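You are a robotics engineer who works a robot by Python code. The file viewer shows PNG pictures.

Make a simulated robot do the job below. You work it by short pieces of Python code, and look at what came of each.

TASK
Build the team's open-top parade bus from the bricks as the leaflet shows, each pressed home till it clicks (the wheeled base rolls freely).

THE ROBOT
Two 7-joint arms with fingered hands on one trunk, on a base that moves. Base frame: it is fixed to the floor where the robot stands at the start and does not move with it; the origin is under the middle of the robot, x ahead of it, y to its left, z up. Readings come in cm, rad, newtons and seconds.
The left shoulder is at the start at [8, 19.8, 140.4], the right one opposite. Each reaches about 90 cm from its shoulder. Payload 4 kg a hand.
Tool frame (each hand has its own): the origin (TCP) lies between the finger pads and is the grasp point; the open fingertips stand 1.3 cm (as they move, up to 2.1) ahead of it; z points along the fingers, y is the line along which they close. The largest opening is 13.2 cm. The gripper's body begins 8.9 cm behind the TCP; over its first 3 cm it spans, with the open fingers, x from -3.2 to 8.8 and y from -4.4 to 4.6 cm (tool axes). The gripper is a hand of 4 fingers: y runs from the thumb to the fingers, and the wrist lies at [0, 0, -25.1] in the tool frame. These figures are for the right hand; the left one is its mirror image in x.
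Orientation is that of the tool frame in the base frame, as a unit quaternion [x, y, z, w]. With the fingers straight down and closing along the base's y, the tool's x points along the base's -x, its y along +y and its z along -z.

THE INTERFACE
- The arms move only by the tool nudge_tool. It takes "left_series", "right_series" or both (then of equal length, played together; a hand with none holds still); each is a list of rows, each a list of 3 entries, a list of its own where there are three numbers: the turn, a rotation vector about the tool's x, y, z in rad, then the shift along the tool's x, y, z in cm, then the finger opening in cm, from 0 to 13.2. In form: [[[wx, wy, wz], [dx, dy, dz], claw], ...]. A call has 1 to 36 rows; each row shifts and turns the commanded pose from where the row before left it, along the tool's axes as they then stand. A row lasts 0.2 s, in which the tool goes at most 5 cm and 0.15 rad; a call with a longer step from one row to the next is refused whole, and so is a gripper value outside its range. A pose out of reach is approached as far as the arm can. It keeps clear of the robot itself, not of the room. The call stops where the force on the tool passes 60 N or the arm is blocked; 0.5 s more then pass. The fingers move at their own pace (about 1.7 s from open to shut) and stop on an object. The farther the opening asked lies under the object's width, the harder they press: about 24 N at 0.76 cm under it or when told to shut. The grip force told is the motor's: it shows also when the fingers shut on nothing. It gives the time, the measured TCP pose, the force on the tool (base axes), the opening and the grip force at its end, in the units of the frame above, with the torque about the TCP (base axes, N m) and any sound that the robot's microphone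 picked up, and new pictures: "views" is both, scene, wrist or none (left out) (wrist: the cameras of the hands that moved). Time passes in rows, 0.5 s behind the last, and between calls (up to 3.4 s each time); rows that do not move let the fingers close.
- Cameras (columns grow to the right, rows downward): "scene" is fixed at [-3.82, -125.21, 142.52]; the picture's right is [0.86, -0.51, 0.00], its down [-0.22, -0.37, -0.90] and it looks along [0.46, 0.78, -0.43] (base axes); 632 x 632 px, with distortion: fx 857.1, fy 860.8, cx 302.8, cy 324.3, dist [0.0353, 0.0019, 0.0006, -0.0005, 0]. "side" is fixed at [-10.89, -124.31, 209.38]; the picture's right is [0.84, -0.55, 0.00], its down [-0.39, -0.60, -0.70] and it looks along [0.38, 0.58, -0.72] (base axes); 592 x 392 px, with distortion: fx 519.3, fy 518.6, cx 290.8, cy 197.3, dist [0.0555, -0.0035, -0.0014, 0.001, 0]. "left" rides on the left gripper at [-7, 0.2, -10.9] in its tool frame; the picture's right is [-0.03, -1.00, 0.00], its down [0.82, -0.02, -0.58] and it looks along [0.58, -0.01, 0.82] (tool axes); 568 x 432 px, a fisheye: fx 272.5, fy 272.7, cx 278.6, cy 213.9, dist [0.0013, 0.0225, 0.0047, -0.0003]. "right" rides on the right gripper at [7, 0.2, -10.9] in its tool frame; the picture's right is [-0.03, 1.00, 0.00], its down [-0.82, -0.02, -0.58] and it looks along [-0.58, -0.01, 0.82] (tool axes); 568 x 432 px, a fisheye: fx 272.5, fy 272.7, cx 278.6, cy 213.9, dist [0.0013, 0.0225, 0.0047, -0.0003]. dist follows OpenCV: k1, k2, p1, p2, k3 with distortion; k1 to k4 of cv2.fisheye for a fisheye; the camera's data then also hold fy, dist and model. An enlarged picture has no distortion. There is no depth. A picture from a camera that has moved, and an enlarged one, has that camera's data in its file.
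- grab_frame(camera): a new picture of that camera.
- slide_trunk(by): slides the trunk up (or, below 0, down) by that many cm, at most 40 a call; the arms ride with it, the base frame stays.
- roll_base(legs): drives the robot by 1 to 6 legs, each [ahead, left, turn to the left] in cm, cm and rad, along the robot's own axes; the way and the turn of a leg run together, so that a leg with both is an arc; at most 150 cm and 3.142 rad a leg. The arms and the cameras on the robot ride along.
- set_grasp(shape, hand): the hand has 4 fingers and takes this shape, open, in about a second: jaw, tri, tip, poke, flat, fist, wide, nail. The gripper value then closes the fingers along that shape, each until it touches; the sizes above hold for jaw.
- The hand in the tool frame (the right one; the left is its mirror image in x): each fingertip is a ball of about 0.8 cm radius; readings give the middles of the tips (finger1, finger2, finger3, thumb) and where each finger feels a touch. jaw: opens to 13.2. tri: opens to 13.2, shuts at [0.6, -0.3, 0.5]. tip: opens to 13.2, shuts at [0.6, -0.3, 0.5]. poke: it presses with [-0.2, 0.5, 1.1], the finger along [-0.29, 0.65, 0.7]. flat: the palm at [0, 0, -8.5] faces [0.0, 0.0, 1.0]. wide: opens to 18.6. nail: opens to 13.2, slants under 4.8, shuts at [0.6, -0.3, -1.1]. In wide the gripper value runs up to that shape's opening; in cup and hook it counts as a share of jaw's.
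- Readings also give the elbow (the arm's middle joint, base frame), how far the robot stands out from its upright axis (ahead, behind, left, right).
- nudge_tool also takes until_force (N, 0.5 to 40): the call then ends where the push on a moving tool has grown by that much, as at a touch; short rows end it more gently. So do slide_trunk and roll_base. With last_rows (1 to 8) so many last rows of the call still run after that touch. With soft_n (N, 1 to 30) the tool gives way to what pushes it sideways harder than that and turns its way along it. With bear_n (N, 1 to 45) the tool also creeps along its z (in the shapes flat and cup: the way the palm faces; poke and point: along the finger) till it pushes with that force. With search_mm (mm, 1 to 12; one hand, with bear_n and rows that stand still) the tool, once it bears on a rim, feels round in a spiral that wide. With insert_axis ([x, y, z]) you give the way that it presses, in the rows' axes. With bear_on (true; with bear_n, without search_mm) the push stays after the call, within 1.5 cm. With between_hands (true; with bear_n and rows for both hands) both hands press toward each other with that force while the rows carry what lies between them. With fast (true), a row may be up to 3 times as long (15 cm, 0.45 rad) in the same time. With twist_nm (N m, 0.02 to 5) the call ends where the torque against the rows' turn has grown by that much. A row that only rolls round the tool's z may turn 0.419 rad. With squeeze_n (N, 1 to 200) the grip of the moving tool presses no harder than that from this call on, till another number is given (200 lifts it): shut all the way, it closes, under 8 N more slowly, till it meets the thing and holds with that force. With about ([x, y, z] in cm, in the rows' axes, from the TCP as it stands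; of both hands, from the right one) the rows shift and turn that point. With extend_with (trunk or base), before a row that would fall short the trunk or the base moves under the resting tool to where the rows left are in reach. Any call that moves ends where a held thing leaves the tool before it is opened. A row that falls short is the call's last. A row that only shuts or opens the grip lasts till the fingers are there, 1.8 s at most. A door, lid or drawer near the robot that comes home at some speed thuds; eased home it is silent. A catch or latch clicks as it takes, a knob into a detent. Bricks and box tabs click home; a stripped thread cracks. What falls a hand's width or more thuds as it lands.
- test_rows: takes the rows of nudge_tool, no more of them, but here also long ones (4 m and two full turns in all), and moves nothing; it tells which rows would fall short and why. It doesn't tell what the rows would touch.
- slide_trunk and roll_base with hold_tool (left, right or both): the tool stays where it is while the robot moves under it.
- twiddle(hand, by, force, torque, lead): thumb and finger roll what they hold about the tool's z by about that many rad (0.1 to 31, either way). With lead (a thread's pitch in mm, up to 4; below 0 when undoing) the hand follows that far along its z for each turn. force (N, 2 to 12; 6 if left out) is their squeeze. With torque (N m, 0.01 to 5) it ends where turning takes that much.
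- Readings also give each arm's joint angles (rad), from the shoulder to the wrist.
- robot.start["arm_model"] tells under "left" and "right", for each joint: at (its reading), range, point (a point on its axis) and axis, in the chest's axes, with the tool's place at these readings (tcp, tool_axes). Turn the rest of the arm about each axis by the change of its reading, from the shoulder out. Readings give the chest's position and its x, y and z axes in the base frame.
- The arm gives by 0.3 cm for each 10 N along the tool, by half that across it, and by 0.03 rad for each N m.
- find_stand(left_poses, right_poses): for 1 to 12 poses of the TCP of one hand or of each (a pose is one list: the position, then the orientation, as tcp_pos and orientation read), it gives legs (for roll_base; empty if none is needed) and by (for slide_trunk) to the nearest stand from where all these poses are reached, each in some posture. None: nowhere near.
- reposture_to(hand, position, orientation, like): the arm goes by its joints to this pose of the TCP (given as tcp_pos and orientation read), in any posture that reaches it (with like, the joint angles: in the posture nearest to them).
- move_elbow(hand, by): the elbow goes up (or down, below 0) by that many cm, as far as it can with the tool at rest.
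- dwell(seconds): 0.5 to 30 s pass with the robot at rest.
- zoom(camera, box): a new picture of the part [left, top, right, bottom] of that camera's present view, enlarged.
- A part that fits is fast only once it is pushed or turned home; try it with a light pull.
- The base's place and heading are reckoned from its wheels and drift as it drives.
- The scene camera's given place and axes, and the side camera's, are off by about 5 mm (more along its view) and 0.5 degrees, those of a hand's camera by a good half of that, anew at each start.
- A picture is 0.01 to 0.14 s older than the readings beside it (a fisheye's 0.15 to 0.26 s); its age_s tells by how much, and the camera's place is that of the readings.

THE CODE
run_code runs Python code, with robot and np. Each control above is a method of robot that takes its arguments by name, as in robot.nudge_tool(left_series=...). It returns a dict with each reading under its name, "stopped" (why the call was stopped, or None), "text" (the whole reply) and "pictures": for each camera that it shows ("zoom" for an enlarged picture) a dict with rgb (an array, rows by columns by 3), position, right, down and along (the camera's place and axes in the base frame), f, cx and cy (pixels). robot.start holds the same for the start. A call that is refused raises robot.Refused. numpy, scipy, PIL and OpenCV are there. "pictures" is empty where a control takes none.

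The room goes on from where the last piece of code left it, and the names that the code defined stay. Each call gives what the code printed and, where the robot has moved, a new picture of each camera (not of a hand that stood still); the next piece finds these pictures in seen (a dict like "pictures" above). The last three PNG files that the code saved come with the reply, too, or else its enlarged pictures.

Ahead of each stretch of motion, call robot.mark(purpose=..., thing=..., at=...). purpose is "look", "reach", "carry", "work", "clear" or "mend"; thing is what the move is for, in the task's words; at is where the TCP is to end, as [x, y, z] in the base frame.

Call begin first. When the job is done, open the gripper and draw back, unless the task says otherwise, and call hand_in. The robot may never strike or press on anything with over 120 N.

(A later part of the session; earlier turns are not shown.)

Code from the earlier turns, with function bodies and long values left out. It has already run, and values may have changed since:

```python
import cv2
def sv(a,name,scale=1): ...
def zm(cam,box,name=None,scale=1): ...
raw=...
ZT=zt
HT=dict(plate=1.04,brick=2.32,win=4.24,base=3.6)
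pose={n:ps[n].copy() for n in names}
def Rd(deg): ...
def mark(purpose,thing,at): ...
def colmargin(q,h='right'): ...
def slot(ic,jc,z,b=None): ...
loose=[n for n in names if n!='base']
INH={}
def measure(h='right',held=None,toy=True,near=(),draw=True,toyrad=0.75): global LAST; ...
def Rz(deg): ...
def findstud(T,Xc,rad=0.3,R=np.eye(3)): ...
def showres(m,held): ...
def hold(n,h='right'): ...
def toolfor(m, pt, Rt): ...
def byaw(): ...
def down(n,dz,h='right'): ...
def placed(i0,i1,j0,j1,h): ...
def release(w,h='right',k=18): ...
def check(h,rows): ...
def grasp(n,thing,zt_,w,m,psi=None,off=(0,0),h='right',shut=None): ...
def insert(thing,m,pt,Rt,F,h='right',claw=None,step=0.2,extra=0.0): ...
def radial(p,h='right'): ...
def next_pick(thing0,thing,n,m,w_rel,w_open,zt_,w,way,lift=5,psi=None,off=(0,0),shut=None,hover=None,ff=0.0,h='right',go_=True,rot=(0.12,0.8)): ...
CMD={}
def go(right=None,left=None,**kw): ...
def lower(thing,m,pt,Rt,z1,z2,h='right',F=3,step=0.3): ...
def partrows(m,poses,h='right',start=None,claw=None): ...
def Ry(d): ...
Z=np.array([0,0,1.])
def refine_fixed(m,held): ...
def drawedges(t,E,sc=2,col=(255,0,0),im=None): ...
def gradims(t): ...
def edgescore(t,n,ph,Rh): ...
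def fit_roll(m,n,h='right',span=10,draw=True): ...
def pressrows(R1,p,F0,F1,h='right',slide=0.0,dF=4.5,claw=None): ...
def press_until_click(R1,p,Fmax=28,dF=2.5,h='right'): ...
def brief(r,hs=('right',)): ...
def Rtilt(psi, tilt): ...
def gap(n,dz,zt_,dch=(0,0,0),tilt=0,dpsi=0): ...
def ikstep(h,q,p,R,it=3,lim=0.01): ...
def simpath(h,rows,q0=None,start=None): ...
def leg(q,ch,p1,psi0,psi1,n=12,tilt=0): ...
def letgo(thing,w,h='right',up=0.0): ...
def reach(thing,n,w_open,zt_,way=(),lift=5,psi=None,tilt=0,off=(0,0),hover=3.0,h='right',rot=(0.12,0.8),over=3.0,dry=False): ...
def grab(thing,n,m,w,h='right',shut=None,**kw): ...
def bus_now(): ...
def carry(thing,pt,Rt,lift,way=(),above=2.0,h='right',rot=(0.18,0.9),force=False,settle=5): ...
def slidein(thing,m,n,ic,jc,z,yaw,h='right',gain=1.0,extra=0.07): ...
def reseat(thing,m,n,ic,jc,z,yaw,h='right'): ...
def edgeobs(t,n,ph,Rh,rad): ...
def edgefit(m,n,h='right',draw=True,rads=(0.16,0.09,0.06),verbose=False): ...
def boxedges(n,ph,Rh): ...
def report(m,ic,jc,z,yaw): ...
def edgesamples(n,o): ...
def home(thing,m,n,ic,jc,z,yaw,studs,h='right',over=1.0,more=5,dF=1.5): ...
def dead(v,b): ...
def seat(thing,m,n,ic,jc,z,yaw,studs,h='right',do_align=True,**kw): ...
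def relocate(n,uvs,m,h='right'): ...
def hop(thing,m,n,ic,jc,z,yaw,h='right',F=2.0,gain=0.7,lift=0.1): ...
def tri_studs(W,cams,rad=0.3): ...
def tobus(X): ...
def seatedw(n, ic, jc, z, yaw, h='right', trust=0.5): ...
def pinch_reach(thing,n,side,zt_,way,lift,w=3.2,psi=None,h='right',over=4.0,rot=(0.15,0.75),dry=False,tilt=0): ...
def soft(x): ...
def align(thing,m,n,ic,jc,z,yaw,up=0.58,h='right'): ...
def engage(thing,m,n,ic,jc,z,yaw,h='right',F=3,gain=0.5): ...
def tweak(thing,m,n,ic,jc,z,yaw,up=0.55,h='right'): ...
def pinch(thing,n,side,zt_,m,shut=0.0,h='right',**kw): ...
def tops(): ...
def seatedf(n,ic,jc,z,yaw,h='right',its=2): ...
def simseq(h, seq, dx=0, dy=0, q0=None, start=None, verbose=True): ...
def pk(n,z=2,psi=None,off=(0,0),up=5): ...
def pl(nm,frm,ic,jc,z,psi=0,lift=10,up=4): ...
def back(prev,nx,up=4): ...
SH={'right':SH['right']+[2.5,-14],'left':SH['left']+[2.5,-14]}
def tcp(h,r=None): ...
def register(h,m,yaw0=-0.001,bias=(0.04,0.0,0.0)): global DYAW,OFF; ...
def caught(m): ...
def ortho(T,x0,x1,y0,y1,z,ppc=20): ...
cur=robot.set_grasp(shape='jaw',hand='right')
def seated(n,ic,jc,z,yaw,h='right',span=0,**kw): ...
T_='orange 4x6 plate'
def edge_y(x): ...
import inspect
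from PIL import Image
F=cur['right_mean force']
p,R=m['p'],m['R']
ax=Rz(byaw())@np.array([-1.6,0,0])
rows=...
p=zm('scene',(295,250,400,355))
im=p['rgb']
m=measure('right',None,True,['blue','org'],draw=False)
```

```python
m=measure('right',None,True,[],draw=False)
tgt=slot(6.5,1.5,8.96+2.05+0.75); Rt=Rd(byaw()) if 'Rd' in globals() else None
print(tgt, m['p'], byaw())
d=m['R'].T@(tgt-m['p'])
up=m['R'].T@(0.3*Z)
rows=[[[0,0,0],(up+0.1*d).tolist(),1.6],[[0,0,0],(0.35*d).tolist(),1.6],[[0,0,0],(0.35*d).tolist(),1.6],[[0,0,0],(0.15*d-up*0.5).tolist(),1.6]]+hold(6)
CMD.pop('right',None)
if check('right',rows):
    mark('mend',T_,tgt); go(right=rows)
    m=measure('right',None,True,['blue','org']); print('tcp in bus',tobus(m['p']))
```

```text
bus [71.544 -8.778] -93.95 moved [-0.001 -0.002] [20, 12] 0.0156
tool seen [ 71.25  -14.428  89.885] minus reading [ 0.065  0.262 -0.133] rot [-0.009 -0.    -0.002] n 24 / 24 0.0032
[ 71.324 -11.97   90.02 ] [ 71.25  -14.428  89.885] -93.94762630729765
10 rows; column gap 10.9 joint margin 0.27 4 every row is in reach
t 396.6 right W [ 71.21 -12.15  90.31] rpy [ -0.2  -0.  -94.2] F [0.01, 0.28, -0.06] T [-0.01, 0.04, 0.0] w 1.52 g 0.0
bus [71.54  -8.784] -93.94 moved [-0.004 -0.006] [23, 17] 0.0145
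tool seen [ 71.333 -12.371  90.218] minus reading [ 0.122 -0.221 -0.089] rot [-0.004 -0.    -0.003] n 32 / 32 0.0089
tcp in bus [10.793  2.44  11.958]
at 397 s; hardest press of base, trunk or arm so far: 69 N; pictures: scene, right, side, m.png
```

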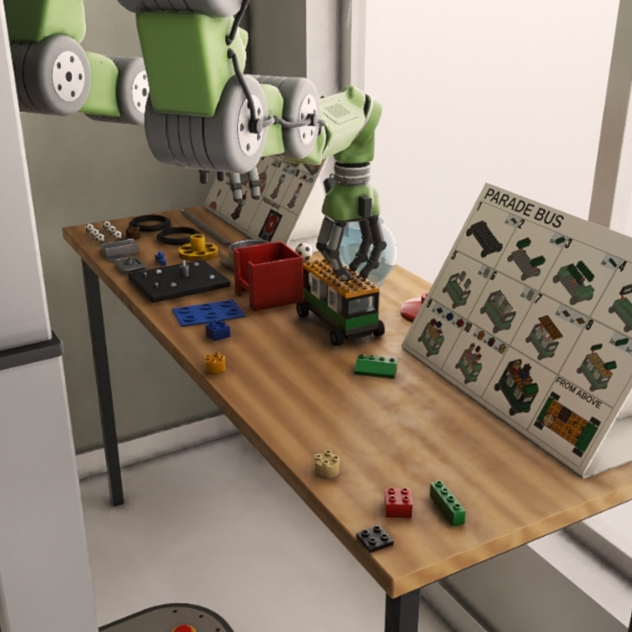

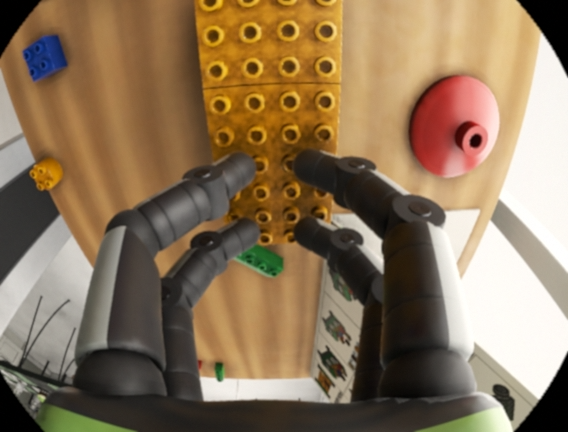

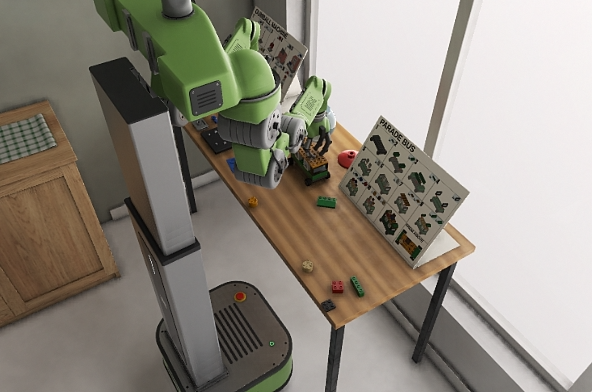

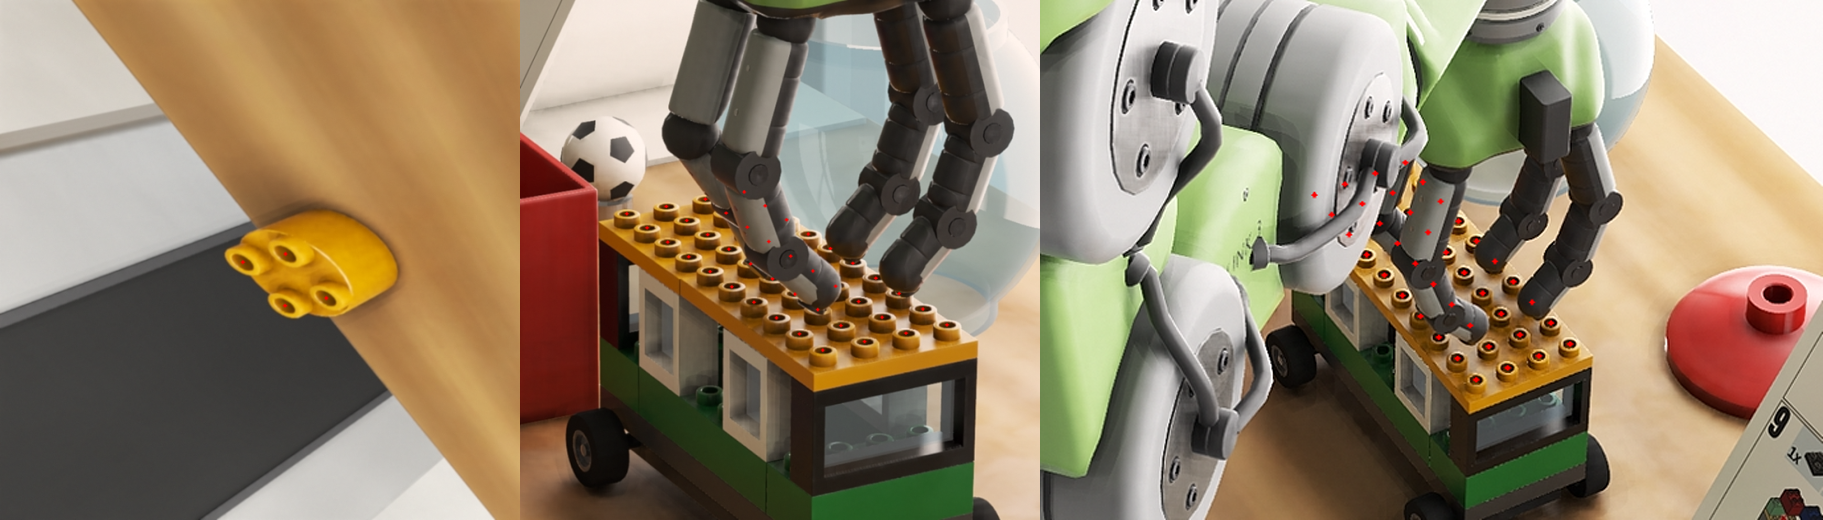

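```python
e=m['R'].T@(slot(6.5,1.5,11.01)-m['p']); print(e)
mark('work',T_,slot(6.5,1.5,11.0))
go(right=[[[0,0,0],[0.75*e[0],0.5*e[1],0.3],1.6],[[0,0,0],[0,0,0.35],1.6],[[0,0,0],[0,0,e[2]-0.7],1.6]]+pressrows(m['R'],m['p'],0,5,dF=2.5)+hold(2),until_force=9)
m=measure('right',None,True,['blue','org'],draw=False); print('tcp in bus',tobus(m['p']))
b=tobus(m['p'])
if abs(b[0]-10.4)<0.35 and b[2]<11.1:
    go(right=pressrows(m['R'],m['p'],cur['right_mean force'][2],18,dF=3.2)+hold(3))
    if 'click' not in cur['text']: print(press_until_click(m['R'],m['p'],24,dF=2.5))
    m=measure('right',None,True,['blue','org']); print('tcp in bus',tobus(m['p']))
    p=zm('scene',(295,250,400,355)); Image.fromarray(p['rgb'][100:260,70:230]).resize((960,960),Image.BICUBIC).save('a.png')
```

```text
[ 0.396 -0.041  0.947]
t 398.2 right W [ 71.15 -11.92  89.33] rpy [ -0.1  -0.1 -94.2] F [0.14, -0.27, 5.01] T [-0.11, -0.05, 0.04] w 1.48 g 0.0
bus [71.544 -8.768] -93.92 moved [0.004 0.016] [23, 10] 0.0154
tool seen [ 71.3   -12.181  89.247] minus reading [ 0.149 -0.261 -0.081] rot [-0.002 -0.001 -0.002] n 32 / 32 0.0087
tcp in bus [10.622  2.389 10.987]
t 400.3 right W [ 71.27 -11.94  89.3 ] rpy [  0.2  -0.1 -94.2] F [1.12, 0.03, 15.27] T [-0.18, 0.02, 0.03] w 1.72 g 0.1
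t 401.3 right W [ 71.28 -11.94  89.35] rpy [  0.3   0.  -94.4] F [2.03, -0.09, 17.44] T [-0.21, 0.02, 0.02] w 1.55 g 0.1
t 402.4 right W [ 71.29 -11.9   89.35] rpy [  0.2   0.2 -94.4] F [1.45, -0.21, 20.37] T [-0.18, 0.09, 0.03] w 1.4 g 0.2
t 403.5 right W [ 71.3  -11.94  89.3 ] rpy [  0.3   0.  -94.6] F [1.73, -0.23, 21.36] T [-0.14, 0.03, -0.04] w 1.59 g 0.1
  > heard: click
True
bus [71.535 -8.665] -93.97 moved [-0.009  0.103] [23, 11] 0.0118
tool seen [ 71.34  -12.089  89.197] minus reading [ 0.039 -0.149 -0.1  ] rot [-0.002 -0.002  0.002] n 31 / 31 0.0039
tcp in bus [10.629  2.442 10.937]
at 403 s; hardest press of base, trunk or arm so far: 69 N; pictures: scene, right, side, m.png, a.png
```

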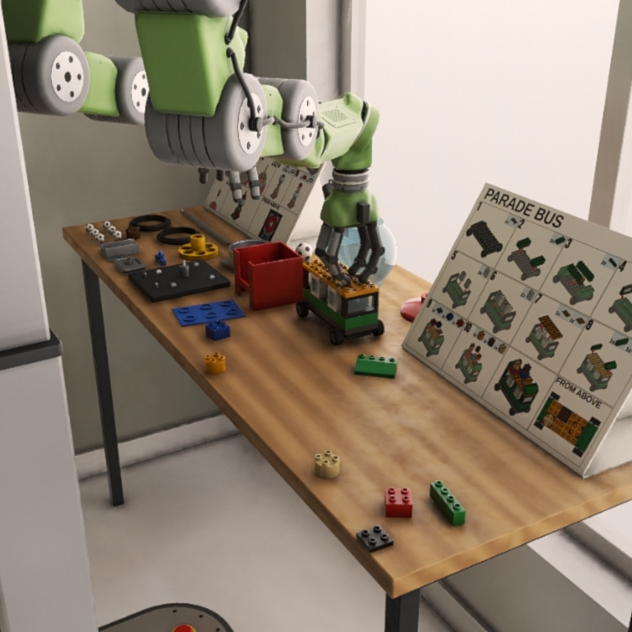

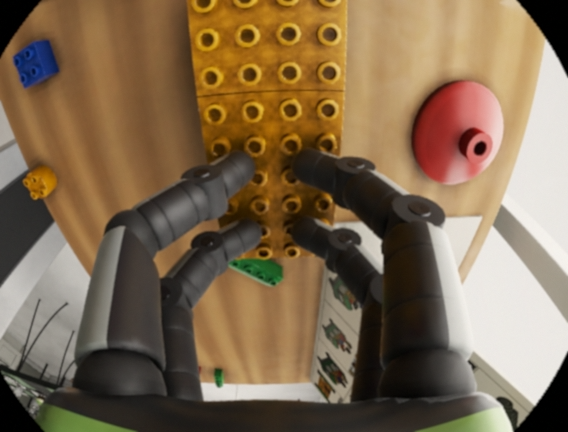

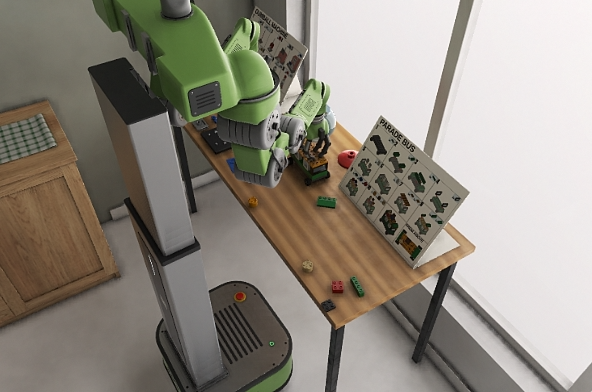

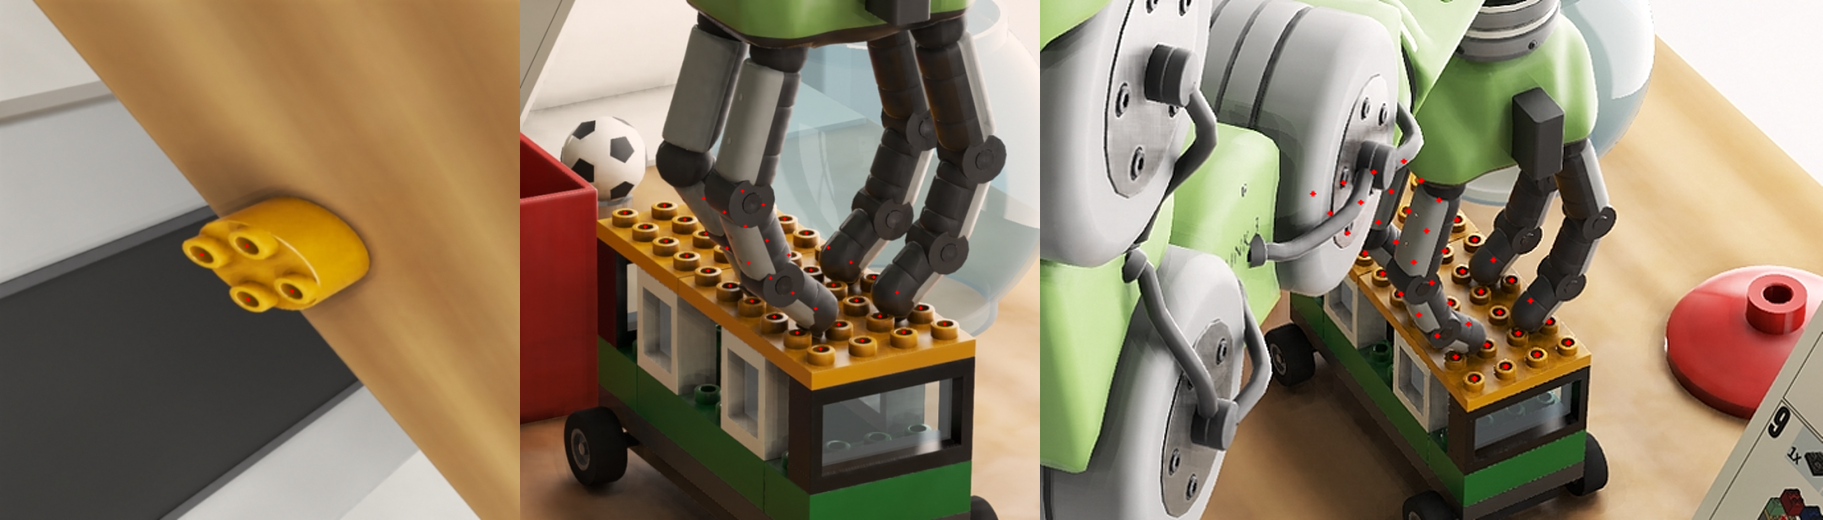

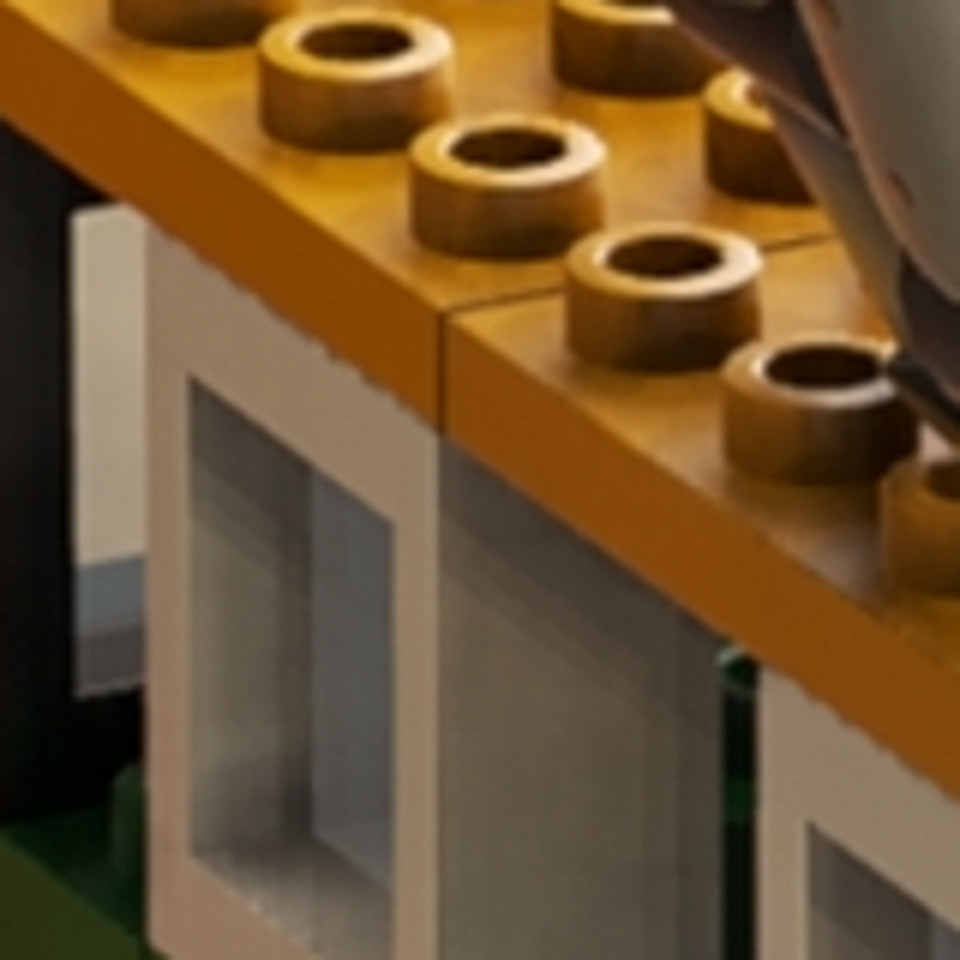

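```python
F=cur['right_mean force']; p,R=m['p'],m['R']
rows=pressrows(R,p,F[2],0,dF=7.5)+hold(1)+[[[0,0,0],(R.T@(x*Z)).tolist(),1.6] for x in (0.4,0.8,1.3,1.0)]
mark('clear',T_,p+3.5*Z); CMD.pop('right',None); go(right=rows)
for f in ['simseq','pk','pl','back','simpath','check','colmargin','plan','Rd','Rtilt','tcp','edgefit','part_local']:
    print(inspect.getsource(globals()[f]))
print(raw); print(loose); print(HT)
```

```text
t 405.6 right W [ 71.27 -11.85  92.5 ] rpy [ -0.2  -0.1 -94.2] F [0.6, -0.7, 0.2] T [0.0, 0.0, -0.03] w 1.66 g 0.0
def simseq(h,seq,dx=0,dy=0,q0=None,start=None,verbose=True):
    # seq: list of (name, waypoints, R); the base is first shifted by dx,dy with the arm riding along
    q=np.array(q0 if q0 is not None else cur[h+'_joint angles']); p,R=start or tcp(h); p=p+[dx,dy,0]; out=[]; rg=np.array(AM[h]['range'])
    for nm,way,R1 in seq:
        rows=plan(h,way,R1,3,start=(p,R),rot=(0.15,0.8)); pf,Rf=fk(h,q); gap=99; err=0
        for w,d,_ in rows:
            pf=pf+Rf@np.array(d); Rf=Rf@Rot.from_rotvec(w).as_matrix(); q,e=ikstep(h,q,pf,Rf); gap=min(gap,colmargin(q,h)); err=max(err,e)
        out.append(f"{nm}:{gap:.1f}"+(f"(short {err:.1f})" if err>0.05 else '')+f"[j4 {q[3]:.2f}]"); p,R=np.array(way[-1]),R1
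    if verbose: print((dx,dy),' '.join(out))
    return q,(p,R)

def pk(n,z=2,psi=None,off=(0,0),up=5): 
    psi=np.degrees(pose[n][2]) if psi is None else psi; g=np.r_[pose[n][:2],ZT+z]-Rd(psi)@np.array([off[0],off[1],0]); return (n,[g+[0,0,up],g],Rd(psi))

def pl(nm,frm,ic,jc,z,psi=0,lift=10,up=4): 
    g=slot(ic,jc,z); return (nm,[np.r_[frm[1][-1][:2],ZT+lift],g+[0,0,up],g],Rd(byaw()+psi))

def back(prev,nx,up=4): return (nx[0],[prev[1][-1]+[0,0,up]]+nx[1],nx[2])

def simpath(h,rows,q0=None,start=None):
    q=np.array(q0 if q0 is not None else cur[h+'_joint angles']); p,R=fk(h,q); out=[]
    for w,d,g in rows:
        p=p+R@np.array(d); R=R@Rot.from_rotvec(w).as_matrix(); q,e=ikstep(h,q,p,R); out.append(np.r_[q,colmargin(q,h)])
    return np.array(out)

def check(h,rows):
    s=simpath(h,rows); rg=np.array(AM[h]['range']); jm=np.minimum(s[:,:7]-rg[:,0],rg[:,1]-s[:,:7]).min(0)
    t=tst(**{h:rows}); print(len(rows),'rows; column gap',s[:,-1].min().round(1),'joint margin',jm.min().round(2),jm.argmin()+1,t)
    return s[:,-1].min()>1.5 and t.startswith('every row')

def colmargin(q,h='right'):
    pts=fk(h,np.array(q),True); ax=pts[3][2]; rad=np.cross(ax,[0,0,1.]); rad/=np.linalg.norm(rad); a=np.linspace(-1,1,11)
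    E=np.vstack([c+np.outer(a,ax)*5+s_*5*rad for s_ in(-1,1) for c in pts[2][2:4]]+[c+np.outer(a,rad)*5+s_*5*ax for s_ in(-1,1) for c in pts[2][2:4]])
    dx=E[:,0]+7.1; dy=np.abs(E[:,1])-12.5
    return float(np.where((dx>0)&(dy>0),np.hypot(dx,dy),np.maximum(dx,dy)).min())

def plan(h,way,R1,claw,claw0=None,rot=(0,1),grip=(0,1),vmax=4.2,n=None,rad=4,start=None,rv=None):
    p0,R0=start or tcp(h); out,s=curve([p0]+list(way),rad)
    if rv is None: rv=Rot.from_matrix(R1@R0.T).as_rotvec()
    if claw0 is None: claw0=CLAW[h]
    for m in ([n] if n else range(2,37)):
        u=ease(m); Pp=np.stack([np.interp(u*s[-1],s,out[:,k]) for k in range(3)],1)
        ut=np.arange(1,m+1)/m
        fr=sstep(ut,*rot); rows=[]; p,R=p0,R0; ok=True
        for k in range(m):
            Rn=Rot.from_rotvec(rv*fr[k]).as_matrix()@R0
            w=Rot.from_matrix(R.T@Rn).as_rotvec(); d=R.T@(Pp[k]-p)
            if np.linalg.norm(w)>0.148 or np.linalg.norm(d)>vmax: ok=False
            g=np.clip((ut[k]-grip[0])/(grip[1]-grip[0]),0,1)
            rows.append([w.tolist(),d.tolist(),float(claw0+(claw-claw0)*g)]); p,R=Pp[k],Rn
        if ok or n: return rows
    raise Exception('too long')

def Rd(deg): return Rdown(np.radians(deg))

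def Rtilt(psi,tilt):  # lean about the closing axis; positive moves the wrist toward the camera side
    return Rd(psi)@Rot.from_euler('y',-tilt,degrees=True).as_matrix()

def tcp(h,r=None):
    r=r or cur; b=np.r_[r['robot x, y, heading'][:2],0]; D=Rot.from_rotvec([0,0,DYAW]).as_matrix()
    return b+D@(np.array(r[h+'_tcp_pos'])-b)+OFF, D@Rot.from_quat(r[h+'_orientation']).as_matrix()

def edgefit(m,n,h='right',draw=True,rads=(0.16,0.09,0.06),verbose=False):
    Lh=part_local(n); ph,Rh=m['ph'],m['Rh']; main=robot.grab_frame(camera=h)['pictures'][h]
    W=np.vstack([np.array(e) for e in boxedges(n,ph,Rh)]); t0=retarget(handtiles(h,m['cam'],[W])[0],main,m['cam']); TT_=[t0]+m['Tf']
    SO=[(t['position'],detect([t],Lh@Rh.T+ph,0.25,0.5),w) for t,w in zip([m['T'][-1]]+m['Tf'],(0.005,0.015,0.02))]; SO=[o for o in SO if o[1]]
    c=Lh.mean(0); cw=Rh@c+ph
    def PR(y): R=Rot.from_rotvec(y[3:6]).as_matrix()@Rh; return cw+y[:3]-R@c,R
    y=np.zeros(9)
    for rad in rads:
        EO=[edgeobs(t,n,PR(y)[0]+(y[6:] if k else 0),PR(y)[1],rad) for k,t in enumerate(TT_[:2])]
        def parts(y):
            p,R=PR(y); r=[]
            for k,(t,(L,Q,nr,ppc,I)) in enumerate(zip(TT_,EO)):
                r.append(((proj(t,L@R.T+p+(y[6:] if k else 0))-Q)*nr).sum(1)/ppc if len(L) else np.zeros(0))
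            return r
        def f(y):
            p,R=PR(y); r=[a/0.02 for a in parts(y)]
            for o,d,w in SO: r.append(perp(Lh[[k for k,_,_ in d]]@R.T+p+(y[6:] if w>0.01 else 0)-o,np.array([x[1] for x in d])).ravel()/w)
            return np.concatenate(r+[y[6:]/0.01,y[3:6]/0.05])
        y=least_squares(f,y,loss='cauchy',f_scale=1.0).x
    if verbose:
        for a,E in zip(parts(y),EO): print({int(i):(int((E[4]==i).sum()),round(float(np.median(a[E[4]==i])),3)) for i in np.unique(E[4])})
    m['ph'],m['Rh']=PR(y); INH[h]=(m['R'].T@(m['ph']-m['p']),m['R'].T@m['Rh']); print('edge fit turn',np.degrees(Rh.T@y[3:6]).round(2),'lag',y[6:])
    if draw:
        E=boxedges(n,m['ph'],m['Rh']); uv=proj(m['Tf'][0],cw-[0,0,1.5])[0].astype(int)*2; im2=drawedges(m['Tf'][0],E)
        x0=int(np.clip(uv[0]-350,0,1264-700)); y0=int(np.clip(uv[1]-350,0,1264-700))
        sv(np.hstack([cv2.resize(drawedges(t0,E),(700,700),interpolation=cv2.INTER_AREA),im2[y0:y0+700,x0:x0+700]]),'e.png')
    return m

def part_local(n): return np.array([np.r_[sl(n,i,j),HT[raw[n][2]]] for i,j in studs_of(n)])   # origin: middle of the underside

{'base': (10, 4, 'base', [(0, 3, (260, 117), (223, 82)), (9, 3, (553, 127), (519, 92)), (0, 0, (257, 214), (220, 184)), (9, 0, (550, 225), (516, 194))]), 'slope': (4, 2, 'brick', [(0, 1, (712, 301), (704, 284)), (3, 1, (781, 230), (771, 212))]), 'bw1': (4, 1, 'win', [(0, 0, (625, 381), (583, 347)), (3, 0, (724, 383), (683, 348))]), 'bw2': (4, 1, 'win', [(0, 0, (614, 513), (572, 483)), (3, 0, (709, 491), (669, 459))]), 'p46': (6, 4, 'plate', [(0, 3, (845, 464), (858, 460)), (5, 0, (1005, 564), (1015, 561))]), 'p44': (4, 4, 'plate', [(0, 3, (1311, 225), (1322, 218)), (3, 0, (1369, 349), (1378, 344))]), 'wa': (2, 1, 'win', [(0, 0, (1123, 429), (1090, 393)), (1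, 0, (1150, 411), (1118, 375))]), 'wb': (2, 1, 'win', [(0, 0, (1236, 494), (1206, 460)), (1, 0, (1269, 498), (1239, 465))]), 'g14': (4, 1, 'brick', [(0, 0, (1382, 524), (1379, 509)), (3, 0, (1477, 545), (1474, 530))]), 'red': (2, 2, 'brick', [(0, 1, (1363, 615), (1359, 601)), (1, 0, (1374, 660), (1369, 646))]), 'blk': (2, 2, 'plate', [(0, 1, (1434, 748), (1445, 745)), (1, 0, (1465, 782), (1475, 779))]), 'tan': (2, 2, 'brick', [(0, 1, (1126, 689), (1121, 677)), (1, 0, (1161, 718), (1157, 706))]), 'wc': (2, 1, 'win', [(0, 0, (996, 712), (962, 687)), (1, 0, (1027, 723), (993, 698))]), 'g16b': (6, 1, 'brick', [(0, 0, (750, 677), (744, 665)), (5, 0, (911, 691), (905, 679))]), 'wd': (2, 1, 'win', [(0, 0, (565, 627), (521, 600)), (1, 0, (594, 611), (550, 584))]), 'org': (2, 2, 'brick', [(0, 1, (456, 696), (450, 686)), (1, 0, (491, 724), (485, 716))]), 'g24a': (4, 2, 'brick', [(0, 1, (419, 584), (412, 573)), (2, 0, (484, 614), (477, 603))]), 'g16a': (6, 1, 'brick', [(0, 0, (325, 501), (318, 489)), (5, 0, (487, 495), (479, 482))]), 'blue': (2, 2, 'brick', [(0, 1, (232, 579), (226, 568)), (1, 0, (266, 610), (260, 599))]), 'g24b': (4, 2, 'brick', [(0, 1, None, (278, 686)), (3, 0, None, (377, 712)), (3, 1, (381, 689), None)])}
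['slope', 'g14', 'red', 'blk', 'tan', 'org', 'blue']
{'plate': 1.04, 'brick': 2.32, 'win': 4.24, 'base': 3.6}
at 406 s; hardest press of base, trunk or arm so far: 69 N; pictures: scene, right, side
```

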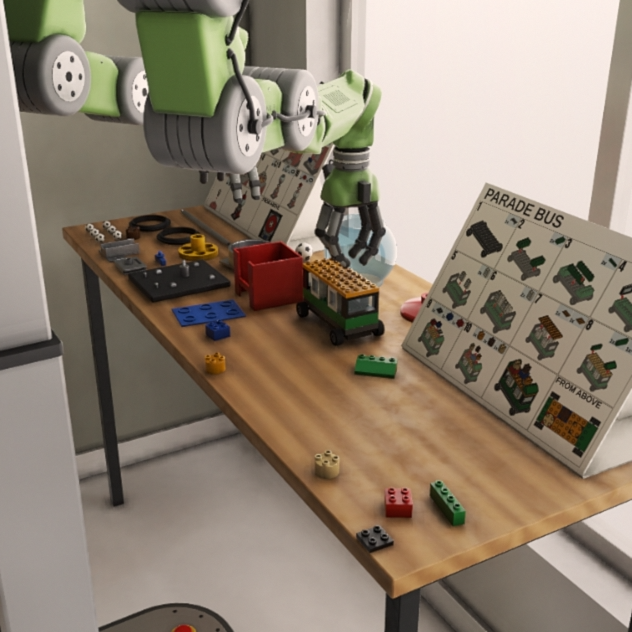

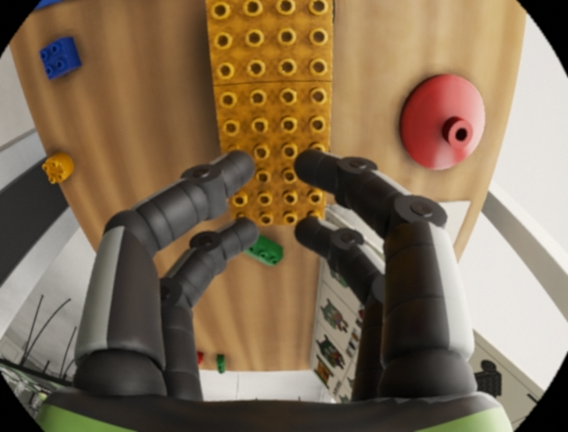

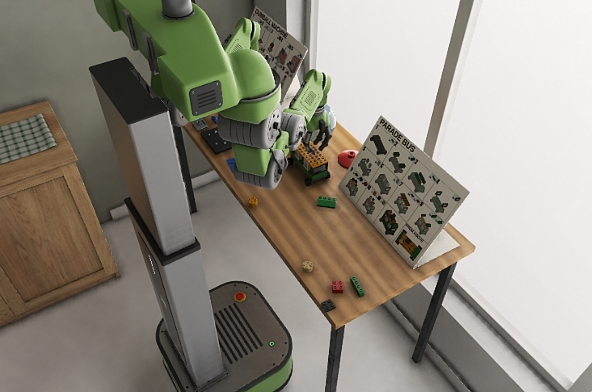

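```python
a=zm('scene',(530,355,632,457))['rgb']; b=zm('scene',(405,300,505,400))['rgb']; c=zm('scene',(485,345,610,470))['rgb']
sv(np.hstack([a,b]),'a.png'); sv(c,'b.png',2)
d=zm('scene',(560,310,632,400))['rgb']; sv(d,'c.png')
```

```text
at 406 s; hardest press of base, trunk or arm so far: 69 N; pictures: a.png, b.png, c.png
```

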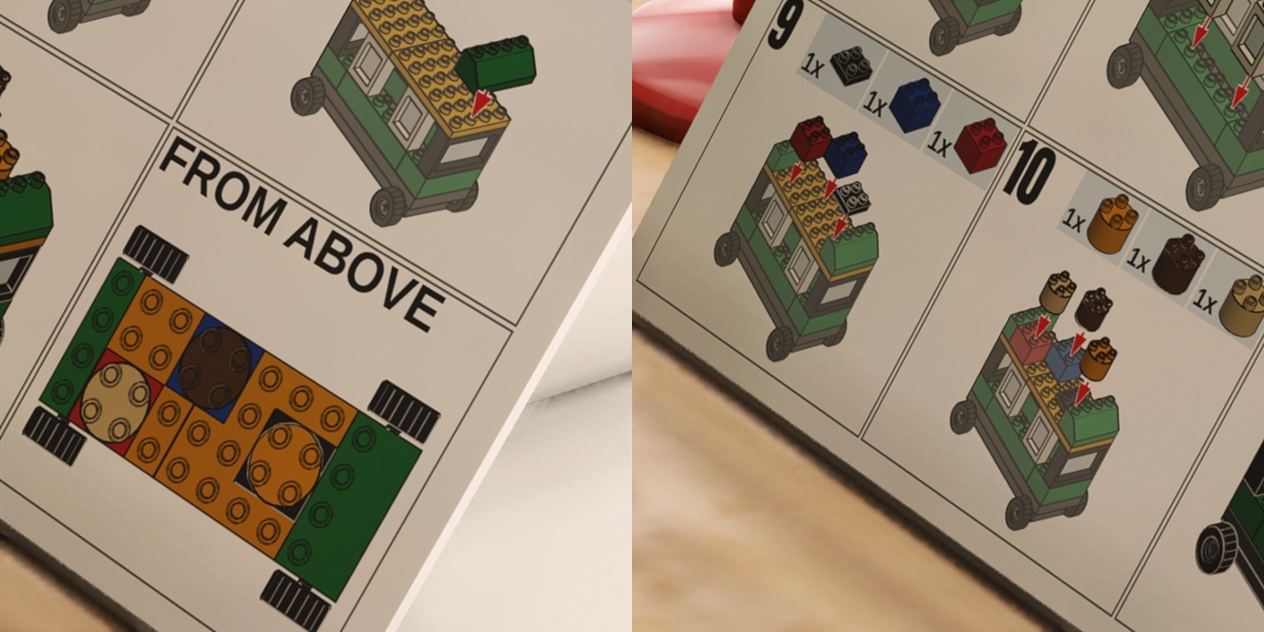

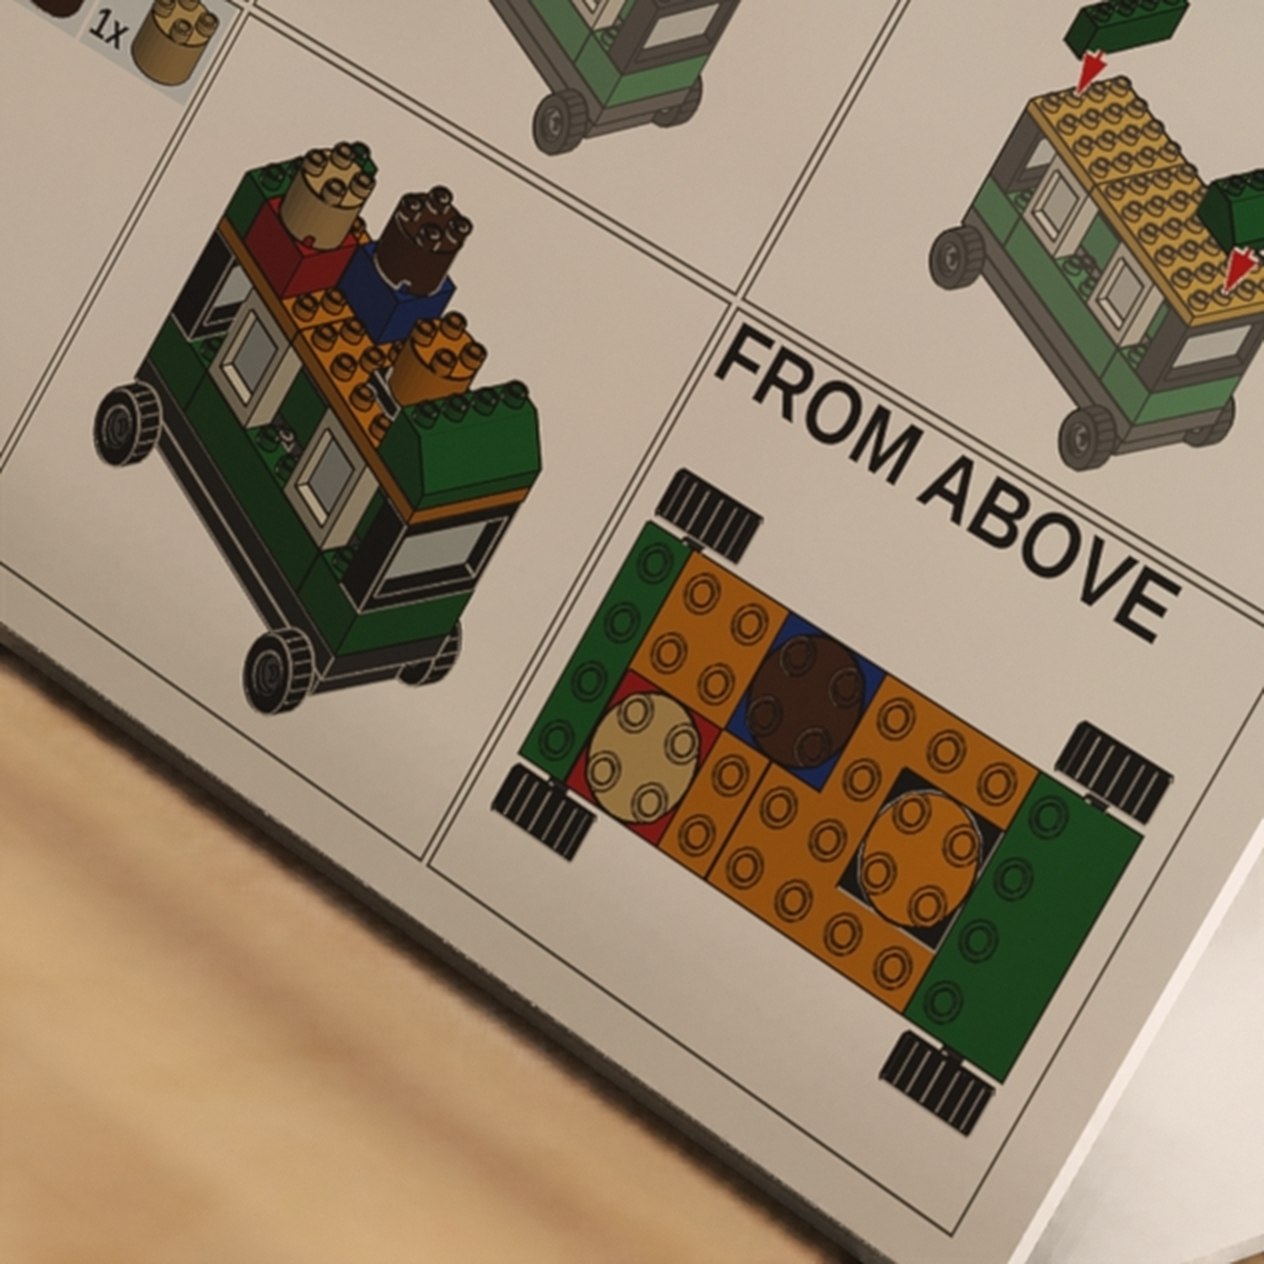

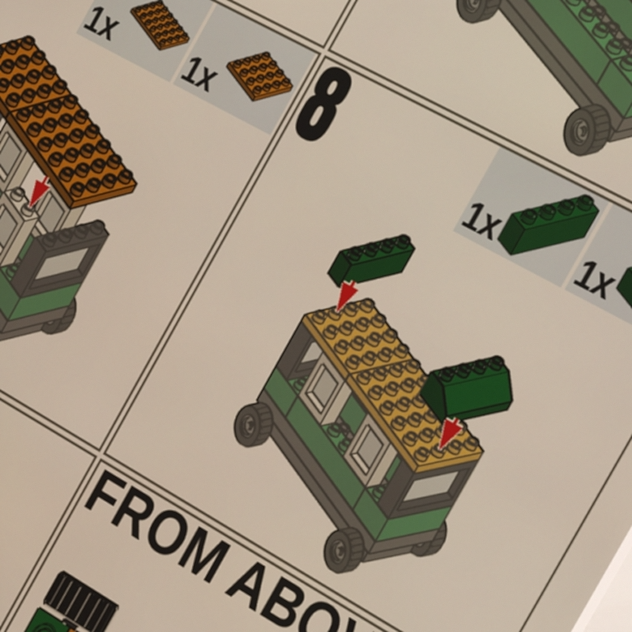

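```python
by=byaw()
def mkseq():
    s=[]
    a=pk('g14',1.85); s.append(('g14',[np.r_[66,-25,ZT+15],np.r_[66,-48,ZT+12]]+a[1],a[2])); s.append(('g14>',[a[1][-1]+[0,0,6],np.r_[66,-45,ZT+14],slot(0,1.5,11.45+4),slot(0,1.5,11.45)],Rd(by+90)))
    for n,z,ic,jc,zz,psi in (('blk',0.3,6.5,1.5,10.2,None),('red',1.8,1.5,0.5,11.4,None),('blue',1.8,3.5,2.5,11.4,None),('tan',1.8,1.5,0.5,13.3,None),('org',1.8,6.5,1.5,12,None)):
        a=pk(n,z,psi,off=(1.8,0)); far=pose[n][1]<-35
        s.append((n,[s[-1][1][-1]+[0,0,4]]+([np.r_[66,-45,ZT+14]] if far else [])+a[1],a[2]))
        g=slot(ic+1.125,jc,zz); s.append((n+'>',[a[1][-1]+[0,0,6]]+([np.r_[66,-45,ZT+14]] if far else [])+[g+[0,0,4],g],Rd(by)))
    return s
S=mkseq()
for dx,dy in ((0,0),(0,6),(0,10),(-2.7,10),(-2.7,14),(-5,14),(-5,18),(-2.7,20),(-5,24)):
    simseq('right',S,dx,dy)
```

```text
(0, 0) g14:-0.6[j4 0.89] g14>:-0.9[j4 0.23] blk:-2.8[j4 1.03] blk>:-3.0[j4 0.26] red:-2.5[j4 1.00] red>:-2.8[j4 0.19] blue:11.3[j4 0.29] blue>:11.1[j4 0.19] tan:-2.8[j4 1.50] tan>:-2.9[j4 0.37] org:10.9[j4 0.85] org>:10.1[j4 0.47]
(0, 6) g14:0.6[j4 0.80] g14>:0.3[j4 0.33] blk:-1.5[j4 0.93] blk>:-1.6[j4 0.35] red:-1.5[j4 0.86] red>:-1.9[j4 0.24] blue:10.5[j4 0.39] blue>:10.2[j4 0.24] tan:-2.6[j4 1.34] tan>:-2.6[j4 0.37] org:10.2[j4 0.87] org>:9.2[j4 0.44]
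(0, 10) g14:1.0[j4 0.73] g14>:1.5[j4 0.40] blk:-0.3[j4 0.85] blk>:-0.8[j4 0.41] red:-0.7[j4 0.81] red>:-0.7[j4 0.31] blue:9.9[j4 0.50] blue>:9.4[j4 0.30] tan:-3.0[j4 1.14] tan>:-3.0[j4 0.32] org:9.7[j4 0.83] org>:8.2[j4 0.42]
(-2.7, 10) g14:2.4[j4 0.69] g14>:3.2[j4 0.36] blk:0.3[j4 0.82] blk>:0.4[j4 0.36] red:0.3[j4 0.76] red>:-0.0[j4 0.27] blue:10.0[j4 0.47] blue>:9.6[j4 0.26] tan:-2.1[j4 1.05] tan>:-2.2[j4 0.24] org:9.5[j4 0.76] org>:8.1[j4 0.31]
(-2.7, 14) g14:2.4[j4 0.62] g14>:3.9[j4 0.43] blk:2.2[j4 0.74] blk>:1.9[j4 0.42] red:1.8[j4 0.70] red>:1.7[j4 0.34] blue:9.2[j4 0.57] blue>:8.7[j4 0.31] tan:-1.6[j4 1.02] tan>:-1.9[j4 0.31] org:8.8[j4 0.94] org>:7.2[j4 0.44]
(-5, 14) g14:3.8[j4 0.58] g14>:5.8[j4 0.39] blk:3.1[j4 0.72] blk>:3.0[j4 0.37] red:3.0[j4 0.67] red>:2.8[j4 0.30] blue:9.2[j4 0.54] blue>:9.0[j4 0.28] tan:-1.0[j4 0.97] tan>:-1.3[j4 0.27] org:8.6[j4 0.81] org>:7.3[j4 0.29]
(-5, 18) g14:3.8[j4 0.51] g14>:6.4[j4 0.45] blk:5.3[j4 0.63] blk>:5.2[j4 0.41] red:5.2[j4 0.60] red>:5.0[j4 0.36] blue:8.5[j4 0.63] blue>:8.1[j4 0.32] tan:0.1[j4 0.92] tan>:0.0[j4 0.33] org:7.7[j4 0.97] org>:6.2[j4 0.41]
(-2.7, 20) g14:2.2[j4 0.50] g14>:4.7[j4 0.52] blk:4.7[j4 0.61] blk>:4.7[j4 0.48] red:4.6[j4 0.59] red>:3.6[j4 0.42] blue:7.9[j4 0.72] blue>:7.4[j4 0.38] tan:0.8[j4 0.92] tan>:0.7[j4 0.40] org:7.4[j4 1.26] org>:5.6[j4 0.64]
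(-5, 24) g14:3.9[j4 0.39] g14>:7.1[j4 0.53] blk:7.1[j4 0.49] blk>:7.2[j4 0.46] red:7.2[j4 0.48] red>:5.9[j4 0.42] blue:7.1[j4 0.76] blue>:6.5[j4 0.36] tan:3.0[j4 0.81] tan>:2.9[j4 0.39] org:5.4[j4 1.19] org>:4.2[j4 0.53]
at 406 s; hardest press of base, trunk or arm so far: 69 N; pictures: none, as the robot has not moved
```

```python
p,R=tcp('right')
mark('reach','green slope',p)
cur=robot.roll_base(legs=[[-5.0,24.0,0.0]],hold_tool='right'); brief(cur,('right','left'))
cur=robot.dwell(seconds=0.6); CMD.clear()
b=cur['robot x, y, heading']; print(b, SH)
SH['right']=np.array([b[0]+7.8,b[1]-19.5]); SH['left']=np.array([b[0]+7.8,b[1]+20.1])
print(cur['right_joint angles'],colmargin(cur['right_joint angles']))
```

```text
t 411.2 right W [ 71.31 -11.83  92.6 ] rpy [ -0.2  -0.  -94.6] F [-0.6, -0.1, 0.0] T [0.01, 0.01, -0.02] w 1.66 g 0.1
t 411.2 left W [59.54 43.22 98.28] rpy [-0.1  0.1 -0.4] F [-1.0, -0.6, 0.2] T [0.0, -0.04, 0.0] w 13.18 g 0.1
[18.33, 0.91, -0.01] {'right': array([ 31. , -42.8]), 'left': array([31. , -3.2])}
[-0.154, -0.093, 1.267, 0.442, 0.651, -1.981, 0.876] 8.404225785515017
at 412 s; hardest press of base, trunk or arm so far: 69 N; pictures: scene, left, side
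```

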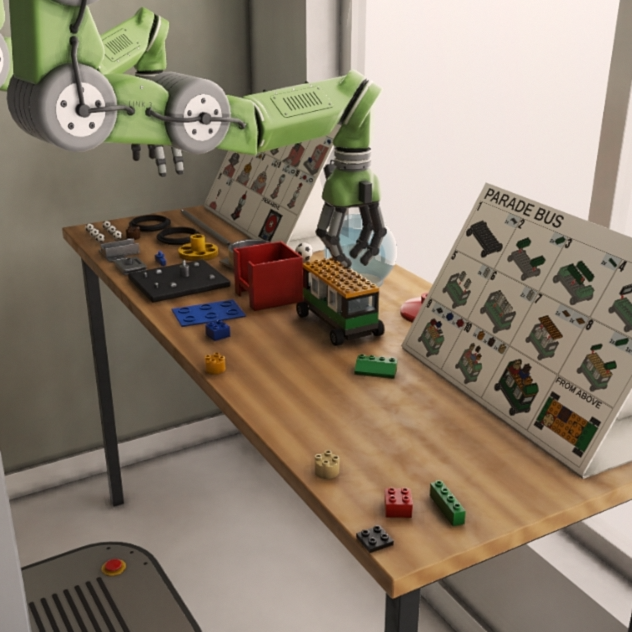

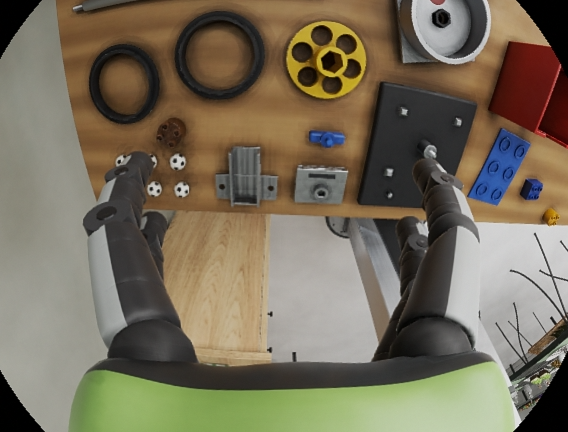

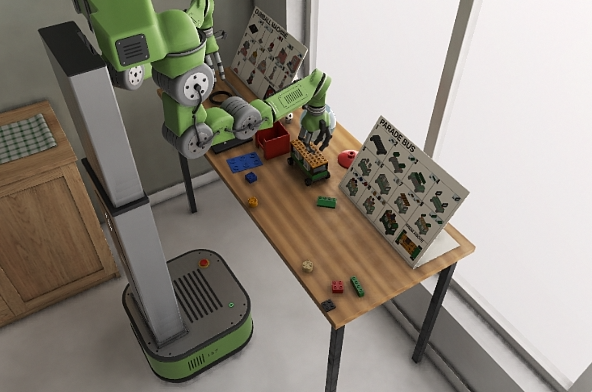

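```python
m=measure('right',None,True,['blue','org'],draw=False); register('right',m)
m=measure('right',None,True,['blue','org','slope'])
a=zm('scene',(345,340,405,390))['rgb']; b=zm('side',(305,185,350,222))['rgb']; c=zm('right',(235,225,295,275))['rgb']
sv(np.hstack([cv2.resize(x,(600,500)) for x in (a,b,c)]),'a.png')
```

```text
bus [71.53  -8.728] -93.95 moved [-0.005 -0.063] [35, 29] 0.0127
tool seen [ 71.395 -12.23   92.567] minus reading [ 0.105 -0.437 -0.051] rot [-0.001 -0.001  0.002] n 34 / 34 0.0043
DYAW 0.004136357301053313 OFF [-0.329 -0.201  0.142]
bus [71.532 -8.729] -93.95 moved [ 0.002 -0.001] [36, 29] 0.0134
tool seen [ 71.397 -12.237  92.568] minus reading [ 0.042 -0.006 -0.024] rot [ 0.    -0.001 -0.001] n 37 / 37 0.0048
at 412 s; hardest press of base, trunk or arm so far: 69 N; pictures: m.png, a.png
```

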